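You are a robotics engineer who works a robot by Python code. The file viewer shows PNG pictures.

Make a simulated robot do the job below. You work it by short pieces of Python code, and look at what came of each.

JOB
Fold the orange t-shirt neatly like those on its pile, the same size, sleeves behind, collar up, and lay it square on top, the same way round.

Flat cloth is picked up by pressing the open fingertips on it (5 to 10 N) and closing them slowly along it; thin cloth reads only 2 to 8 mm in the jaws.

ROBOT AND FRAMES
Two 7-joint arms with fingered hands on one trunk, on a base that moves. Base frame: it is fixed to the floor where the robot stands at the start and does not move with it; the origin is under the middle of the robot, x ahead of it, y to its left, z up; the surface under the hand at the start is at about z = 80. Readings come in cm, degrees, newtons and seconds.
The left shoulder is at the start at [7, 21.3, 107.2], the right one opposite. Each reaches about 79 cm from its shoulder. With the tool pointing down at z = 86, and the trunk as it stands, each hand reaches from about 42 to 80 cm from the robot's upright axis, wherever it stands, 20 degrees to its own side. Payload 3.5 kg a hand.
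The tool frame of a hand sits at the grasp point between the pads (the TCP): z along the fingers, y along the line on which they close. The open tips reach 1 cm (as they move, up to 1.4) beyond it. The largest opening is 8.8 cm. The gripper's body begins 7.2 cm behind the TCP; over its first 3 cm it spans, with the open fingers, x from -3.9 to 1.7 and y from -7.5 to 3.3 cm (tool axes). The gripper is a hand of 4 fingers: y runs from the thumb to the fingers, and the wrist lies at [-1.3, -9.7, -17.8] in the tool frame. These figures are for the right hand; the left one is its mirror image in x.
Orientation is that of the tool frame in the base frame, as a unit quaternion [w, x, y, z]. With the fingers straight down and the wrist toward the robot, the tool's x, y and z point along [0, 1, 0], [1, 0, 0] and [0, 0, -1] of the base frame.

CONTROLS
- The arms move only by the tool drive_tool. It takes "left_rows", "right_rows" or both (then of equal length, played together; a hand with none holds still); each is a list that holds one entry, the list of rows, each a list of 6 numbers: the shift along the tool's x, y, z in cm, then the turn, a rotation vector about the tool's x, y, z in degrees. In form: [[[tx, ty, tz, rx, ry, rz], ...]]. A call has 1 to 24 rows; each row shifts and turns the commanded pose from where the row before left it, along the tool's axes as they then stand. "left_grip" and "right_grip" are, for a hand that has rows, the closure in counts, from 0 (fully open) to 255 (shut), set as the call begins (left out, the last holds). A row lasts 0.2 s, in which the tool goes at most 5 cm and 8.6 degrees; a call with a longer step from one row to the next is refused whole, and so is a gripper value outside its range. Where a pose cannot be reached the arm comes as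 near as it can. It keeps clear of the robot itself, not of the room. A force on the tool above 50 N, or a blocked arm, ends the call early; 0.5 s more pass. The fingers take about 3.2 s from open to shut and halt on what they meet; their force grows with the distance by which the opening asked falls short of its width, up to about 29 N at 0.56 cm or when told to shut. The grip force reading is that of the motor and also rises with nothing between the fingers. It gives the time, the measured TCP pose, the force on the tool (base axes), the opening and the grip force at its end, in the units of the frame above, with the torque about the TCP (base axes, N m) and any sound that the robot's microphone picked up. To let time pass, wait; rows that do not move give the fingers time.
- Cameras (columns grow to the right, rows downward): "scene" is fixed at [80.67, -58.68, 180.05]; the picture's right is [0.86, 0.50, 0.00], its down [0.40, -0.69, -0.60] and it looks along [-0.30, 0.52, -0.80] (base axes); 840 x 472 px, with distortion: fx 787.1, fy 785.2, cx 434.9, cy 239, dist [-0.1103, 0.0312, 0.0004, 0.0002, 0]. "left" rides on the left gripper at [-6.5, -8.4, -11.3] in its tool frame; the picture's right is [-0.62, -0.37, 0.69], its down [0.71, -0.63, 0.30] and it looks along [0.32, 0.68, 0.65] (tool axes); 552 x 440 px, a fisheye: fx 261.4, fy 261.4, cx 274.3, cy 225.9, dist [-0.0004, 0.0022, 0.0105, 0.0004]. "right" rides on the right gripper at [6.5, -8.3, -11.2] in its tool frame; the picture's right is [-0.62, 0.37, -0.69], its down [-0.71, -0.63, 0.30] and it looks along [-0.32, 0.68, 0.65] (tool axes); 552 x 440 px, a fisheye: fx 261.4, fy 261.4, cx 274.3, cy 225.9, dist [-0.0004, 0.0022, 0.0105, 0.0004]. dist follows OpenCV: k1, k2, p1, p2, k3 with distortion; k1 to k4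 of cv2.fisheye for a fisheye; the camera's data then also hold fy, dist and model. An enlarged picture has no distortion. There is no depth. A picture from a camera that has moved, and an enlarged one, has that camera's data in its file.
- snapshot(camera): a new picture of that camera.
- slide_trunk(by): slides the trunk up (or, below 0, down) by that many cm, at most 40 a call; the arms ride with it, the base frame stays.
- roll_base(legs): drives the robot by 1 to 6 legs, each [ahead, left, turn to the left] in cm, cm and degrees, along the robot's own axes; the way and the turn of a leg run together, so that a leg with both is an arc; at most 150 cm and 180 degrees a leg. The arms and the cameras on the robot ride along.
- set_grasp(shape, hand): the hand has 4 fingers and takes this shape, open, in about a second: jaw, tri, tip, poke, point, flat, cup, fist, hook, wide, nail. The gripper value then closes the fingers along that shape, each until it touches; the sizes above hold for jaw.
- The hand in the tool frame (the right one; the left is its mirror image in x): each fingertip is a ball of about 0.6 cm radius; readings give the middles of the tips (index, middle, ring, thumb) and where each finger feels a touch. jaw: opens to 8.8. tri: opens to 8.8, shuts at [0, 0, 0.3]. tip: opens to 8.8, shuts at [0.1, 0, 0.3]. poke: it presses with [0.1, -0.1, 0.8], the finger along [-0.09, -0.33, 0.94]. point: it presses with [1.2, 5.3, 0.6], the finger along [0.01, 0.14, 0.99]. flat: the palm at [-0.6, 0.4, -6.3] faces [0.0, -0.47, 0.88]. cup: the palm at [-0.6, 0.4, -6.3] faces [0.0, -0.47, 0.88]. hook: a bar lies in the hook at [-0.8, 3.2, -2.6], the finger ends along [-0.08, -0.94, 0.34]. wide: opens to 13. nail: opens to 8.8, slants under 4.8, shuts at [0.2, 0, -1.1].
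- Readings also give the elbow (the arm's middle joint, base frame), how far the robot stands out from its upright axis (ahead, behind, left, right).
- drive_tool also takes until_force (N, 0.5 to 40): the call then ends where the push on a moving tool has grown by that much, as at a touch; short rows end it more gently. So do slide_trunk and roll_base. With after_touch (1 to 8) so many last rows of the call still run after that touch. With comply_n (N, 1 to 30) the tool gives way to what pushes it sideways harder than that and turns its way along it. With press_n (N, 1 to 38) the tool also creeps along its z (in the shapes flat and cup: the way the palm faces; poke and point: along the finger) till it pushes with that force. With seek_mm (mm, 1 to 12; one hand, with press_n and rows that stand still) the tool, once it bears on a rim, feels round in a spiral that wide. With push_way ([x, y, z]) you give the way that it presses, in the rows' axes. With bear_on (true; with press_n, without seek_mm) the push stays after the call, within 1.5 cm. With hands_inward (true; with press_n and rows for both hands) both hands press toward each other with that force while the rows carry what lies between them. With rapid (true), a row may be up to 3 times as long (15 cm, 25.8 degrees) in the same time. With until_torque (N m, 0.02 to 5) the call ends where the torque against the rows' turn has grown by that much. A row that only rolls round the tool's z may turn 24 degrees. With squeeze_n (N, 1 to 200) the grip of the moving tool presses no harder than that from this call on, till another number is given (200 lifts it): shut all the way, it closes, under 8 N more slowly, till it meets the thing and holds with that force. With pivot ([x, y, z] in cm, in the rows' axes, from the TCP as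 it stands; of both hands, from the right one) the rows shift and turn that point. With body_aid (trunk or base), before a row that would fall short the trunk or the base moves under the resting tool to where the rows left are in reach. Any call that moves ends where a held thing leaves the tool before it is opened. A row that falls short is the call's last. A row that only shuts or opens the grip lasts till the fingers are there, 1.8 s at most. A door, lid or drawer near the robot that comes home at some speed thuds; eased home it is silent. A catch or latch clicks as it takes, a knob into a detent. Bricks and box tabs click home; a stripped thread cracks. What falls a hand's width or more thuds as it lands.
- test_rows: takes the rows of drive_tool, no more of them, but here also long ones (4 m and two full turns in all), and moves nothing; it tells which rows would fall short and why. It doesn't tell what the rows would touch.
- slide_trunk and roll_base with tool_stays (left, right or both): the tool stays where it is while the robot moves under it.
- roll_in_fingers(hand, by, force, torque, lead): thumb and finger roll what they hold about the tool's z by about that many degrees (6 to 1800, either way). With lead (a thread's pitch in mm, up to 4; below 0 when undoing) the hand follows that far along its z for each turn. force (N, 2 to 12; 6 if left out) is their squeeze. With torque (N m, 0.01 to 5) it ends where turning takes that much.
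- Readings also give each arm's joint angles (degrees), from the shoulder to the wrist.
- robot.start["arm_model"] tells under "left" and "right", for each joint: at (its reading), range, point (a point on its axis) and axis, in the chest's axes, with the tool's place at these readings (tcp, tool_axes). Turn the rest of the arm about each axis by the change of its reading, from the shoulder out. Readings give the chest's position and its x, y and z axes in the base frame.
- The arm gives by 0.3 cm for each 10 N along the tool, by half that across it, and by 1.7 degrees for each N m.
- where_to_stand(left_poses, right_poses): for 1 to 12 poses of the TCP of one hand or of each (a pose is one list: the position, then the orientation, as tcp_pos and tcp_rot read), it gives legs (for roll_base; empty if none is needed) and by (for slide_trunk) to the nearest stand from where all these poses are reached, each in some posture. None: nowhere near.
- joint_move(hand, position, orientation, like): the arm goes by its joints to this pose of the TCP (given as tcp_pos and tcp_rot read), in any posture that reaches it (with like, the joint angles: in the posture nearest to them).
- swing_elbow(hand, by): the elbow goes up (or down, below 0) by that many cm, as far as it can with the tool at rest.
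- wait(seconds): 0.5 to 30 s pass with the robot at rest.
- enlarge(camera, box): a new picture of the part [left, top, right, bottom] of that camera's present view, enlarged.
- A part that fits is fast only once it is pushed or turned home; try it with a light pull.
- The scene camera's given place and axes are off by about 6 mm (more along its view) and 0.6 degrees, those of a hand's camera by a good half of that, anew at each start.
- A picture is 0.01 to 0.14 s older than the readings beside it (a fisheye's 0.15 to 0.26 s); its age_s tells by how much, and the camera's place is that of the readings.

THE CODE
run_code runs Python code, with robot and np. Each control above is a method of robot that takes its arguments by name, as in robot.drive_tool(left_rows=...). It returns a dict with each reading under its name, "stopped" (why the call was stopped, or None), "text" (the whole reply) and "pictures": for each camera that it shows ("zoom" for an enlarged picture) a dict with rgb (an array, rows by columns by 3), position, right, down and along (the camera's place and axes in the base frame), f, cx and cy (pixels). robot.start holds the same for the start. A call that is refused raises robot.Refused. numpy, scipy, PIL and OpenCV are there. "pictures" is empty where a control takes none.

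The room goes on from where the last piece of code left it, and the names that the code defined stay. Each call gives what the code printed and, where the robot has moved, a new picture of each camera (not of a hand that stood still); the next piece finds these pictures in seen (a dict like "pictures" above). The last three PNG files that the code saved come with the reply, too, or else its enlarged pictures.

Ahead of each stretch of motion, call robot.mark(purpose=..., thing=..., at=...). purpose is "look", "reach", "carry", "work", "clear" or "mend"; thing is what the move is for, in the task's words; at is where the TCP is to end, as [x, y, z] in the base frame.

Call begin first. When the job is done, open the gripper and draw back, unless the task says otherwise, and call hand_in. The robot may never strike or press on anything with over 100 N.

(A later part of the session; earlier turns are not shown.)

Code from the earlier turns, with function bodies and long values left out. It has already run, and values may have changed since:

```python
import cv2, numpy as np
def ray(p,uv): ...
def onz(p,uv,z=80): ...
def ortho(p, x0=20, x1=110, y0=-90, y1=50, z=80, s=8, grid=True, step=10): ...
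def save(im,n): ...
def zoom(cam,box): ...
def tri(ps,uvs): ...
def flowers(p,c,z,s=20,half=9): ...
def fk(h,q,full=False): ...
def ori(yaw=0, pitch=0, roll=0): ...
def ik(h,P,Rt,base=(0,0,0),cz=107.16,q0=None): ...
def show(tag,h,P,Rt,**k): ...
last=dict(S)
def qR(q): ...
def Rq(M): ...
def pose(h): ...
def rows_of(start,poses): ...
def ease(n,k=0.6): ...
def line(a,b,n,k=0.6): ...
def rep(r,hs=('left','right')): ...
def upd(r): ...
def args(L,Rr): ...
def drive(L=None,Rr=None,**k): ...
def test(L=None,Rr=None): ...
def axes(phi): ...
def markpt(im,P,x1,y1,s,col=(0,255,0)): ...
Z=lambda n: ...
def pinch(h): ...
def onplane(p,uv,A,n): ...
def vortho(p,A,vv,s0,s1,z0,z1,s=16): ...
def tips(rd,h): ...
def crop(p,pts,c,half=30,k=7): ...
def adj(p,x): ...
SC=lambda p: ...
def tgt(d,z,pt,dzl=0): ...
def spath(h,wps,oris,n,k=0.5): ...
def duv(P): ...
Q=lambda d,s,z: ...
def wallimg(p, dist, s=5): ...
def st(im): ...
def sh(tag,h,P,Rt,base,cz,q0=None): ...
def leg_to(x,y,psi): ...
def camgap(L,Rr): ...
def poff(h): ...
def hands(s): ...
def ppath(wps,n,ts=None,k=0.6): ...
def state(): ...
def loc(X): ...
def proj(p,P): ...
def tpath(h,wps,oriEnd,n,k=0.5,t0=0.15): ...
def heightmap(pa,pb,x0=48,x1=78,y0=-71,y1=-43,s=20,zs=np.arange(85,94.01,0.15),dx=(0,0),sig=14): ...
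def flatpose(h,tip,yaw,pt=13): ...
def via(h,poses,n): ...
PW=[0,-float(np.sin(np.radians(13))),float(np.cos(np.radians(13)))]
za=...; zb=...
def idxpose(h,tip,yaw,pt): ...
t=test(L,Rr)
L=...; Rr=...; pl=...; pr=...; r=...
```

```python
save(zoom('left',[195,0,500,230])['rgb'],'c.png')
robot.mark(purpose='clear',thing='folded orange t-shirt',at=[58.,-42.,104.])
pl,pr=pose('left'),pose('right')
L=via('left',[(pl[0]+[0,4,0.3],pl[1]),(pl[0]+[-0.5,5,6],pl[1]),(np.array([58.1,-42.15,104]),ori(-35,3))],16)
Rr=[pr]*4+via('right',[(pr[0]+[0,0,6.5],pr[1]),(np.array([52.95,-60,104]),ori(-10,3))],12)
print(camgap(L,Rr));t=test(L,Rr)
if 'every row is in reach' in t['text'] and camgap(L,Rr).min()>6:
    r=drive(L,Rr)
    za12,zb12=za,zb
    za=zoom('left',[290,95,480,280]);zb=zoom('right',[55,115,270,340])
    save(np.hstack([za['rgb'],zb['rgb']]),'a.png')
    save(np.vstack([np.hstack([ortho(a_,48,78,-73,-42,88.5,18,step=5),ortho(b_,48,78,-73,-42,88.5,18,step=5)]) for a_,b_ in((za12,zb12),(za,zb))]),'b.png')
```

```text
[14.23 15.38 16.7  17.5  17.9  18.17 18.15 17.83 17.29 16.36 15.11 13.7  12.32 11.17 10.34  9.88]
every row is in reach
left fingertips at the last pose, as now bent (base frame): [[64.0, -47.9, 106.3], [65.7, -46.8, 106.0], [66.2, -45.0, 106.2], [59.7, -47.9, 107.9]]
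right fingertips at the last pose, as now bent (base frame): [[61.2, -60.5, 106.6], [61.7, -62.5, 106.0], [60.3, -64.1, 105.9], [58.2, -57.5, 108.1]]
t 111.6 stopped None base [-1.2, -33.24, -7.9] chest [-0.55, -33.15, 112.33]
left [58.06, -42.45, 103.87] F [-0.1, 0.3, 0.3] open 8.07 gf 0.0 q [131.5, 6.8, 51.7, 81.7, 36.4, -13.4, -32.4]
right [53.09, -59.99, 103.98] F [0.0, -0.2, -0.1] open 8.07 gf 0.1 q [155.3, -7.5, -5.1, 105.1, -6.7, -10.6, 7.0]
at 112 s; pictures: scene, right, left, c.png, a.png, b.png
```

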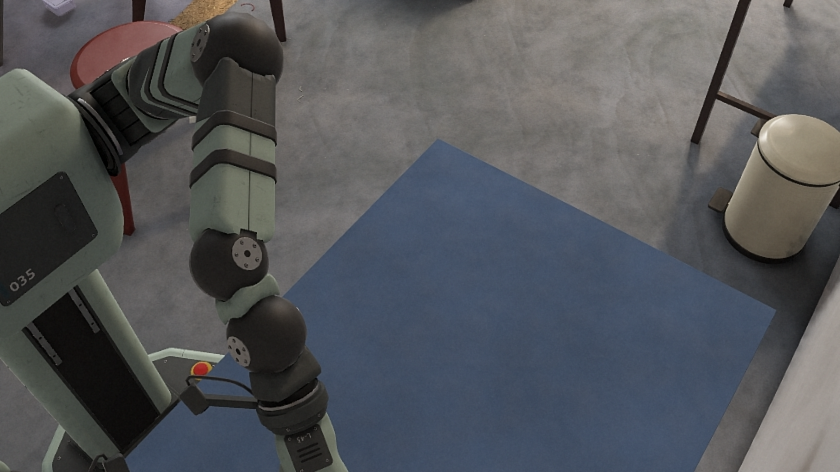

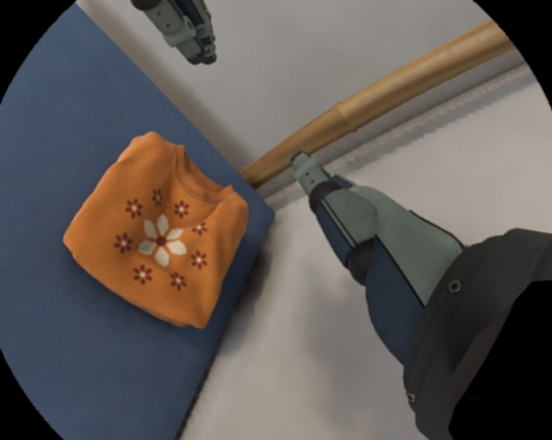

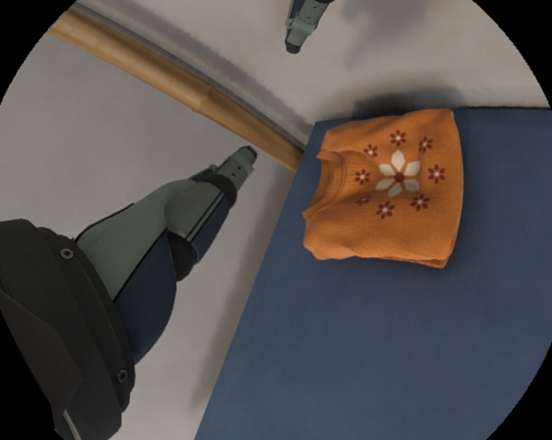

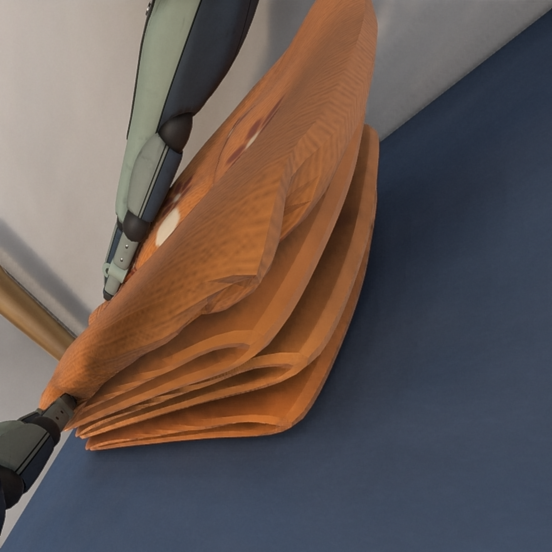

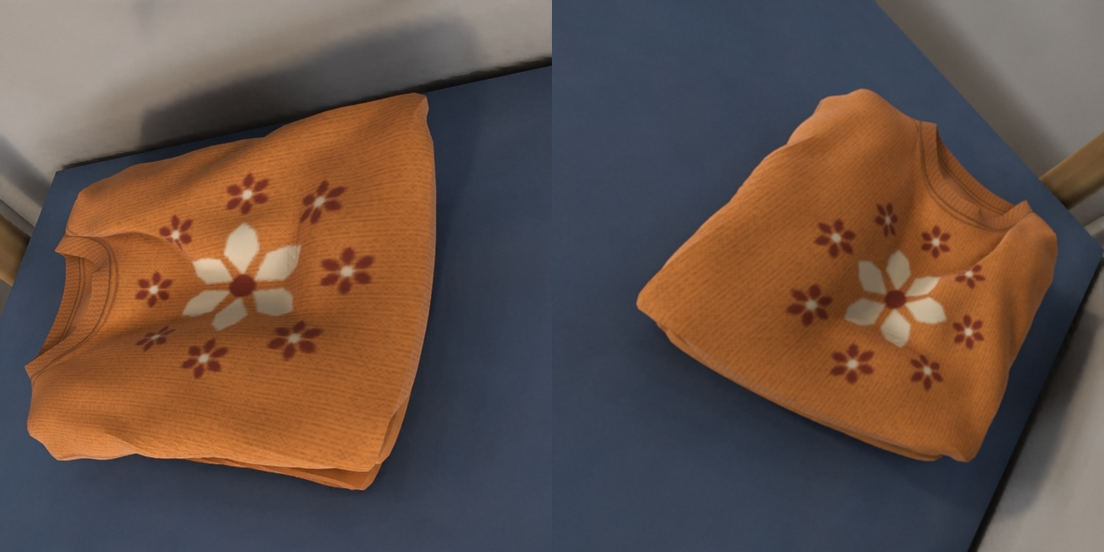

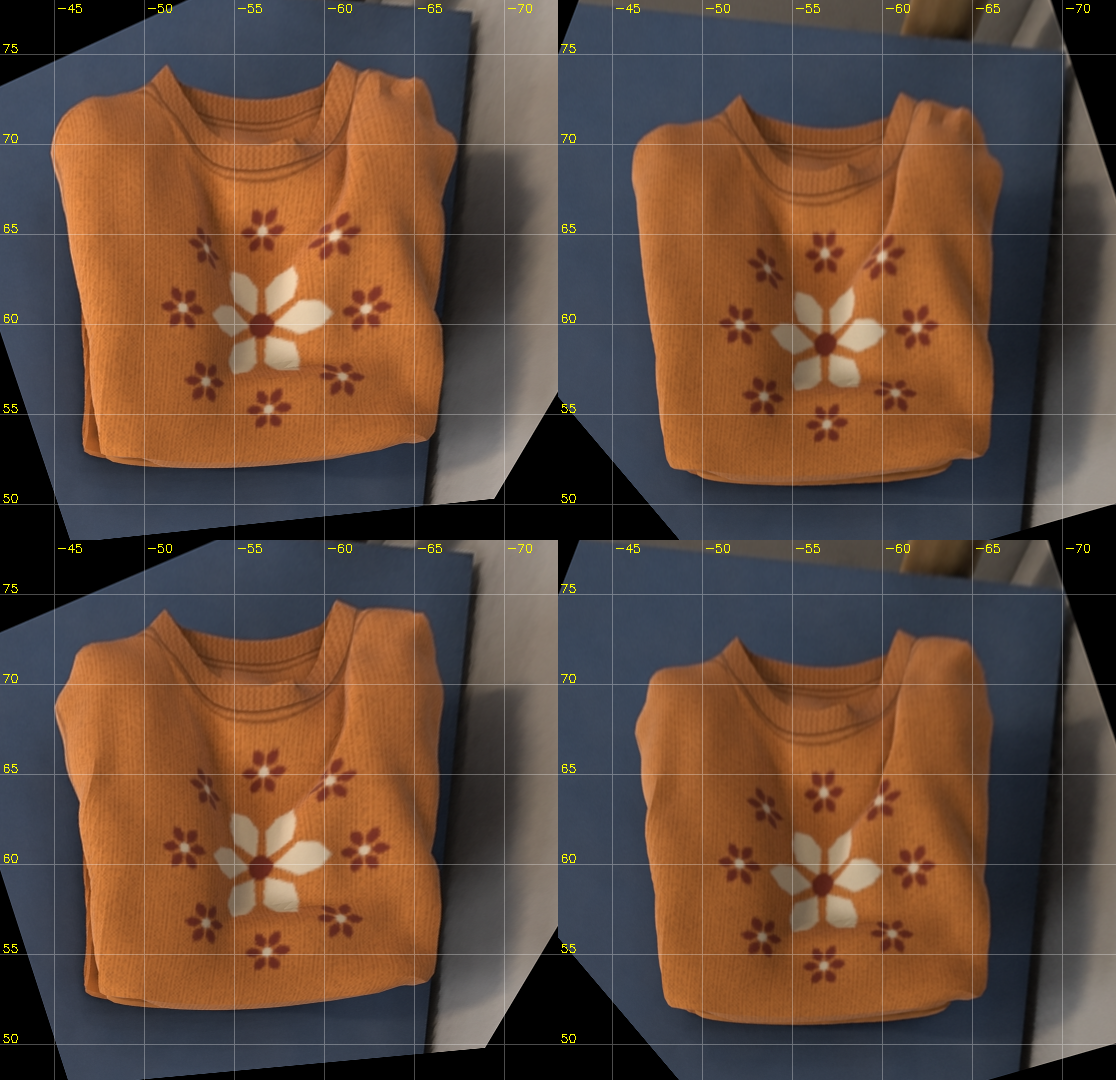

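```python
r=upd(robot.set_grasp(shape='jaw',hand='left'));r=upd(robot.set_grasp(shape='jaw',hand='right'));rep(r)
za=zoom('left',[290,95,480,280]);zb=zoom('right',[55,115,270,340])
save(np.hstack([ortho(za,48,78,-73,-42,88.5,18,step=5),ortho(zb,48,78,-73,-42,88.5,18,step=5)]),'b.png')
```

```text
t 113.5 stopped None base [-1.2, -33.24, -7.9] chest [-0.53, -33.14, 112.33]
left [58.08, -42.42, 103.83] F [-0.2, 0.2, 0.4] open 8.55 gf 0.0 q [131.5, 6.9, 51.7, 81.8, 36.4, -13.4, -32.5]
right [53.11, -59.99, 103.94] F [0.0, -0.2, 0.1] open 8.34 gf 0.1 q [155.3, -7.5, -5.1, 105.0, -6.7, -10.6, 6.9]
at 113 s; pictures: scene, left, b.png
```

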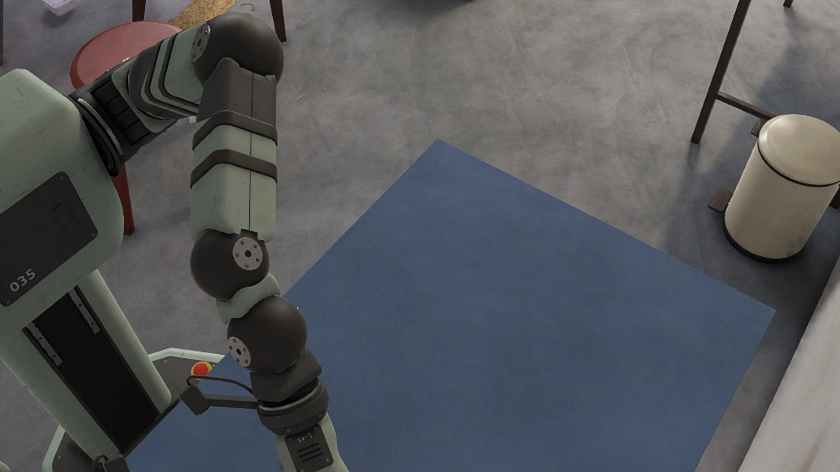

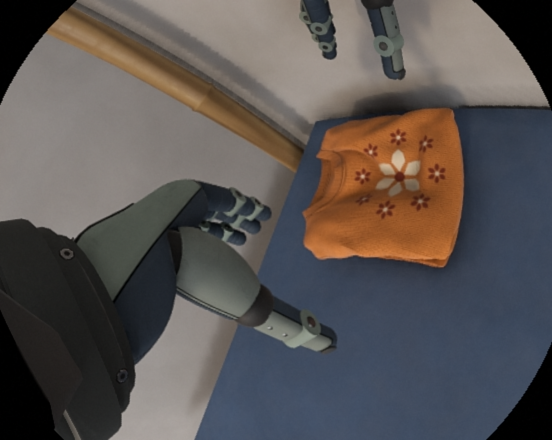

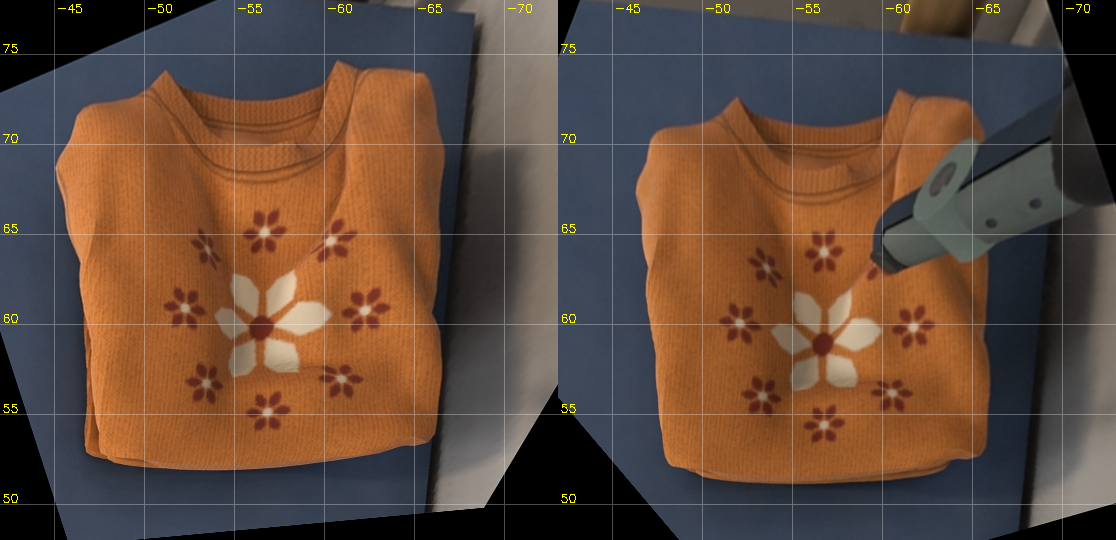

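Request:
hand_in()

```text
Handed in.
```

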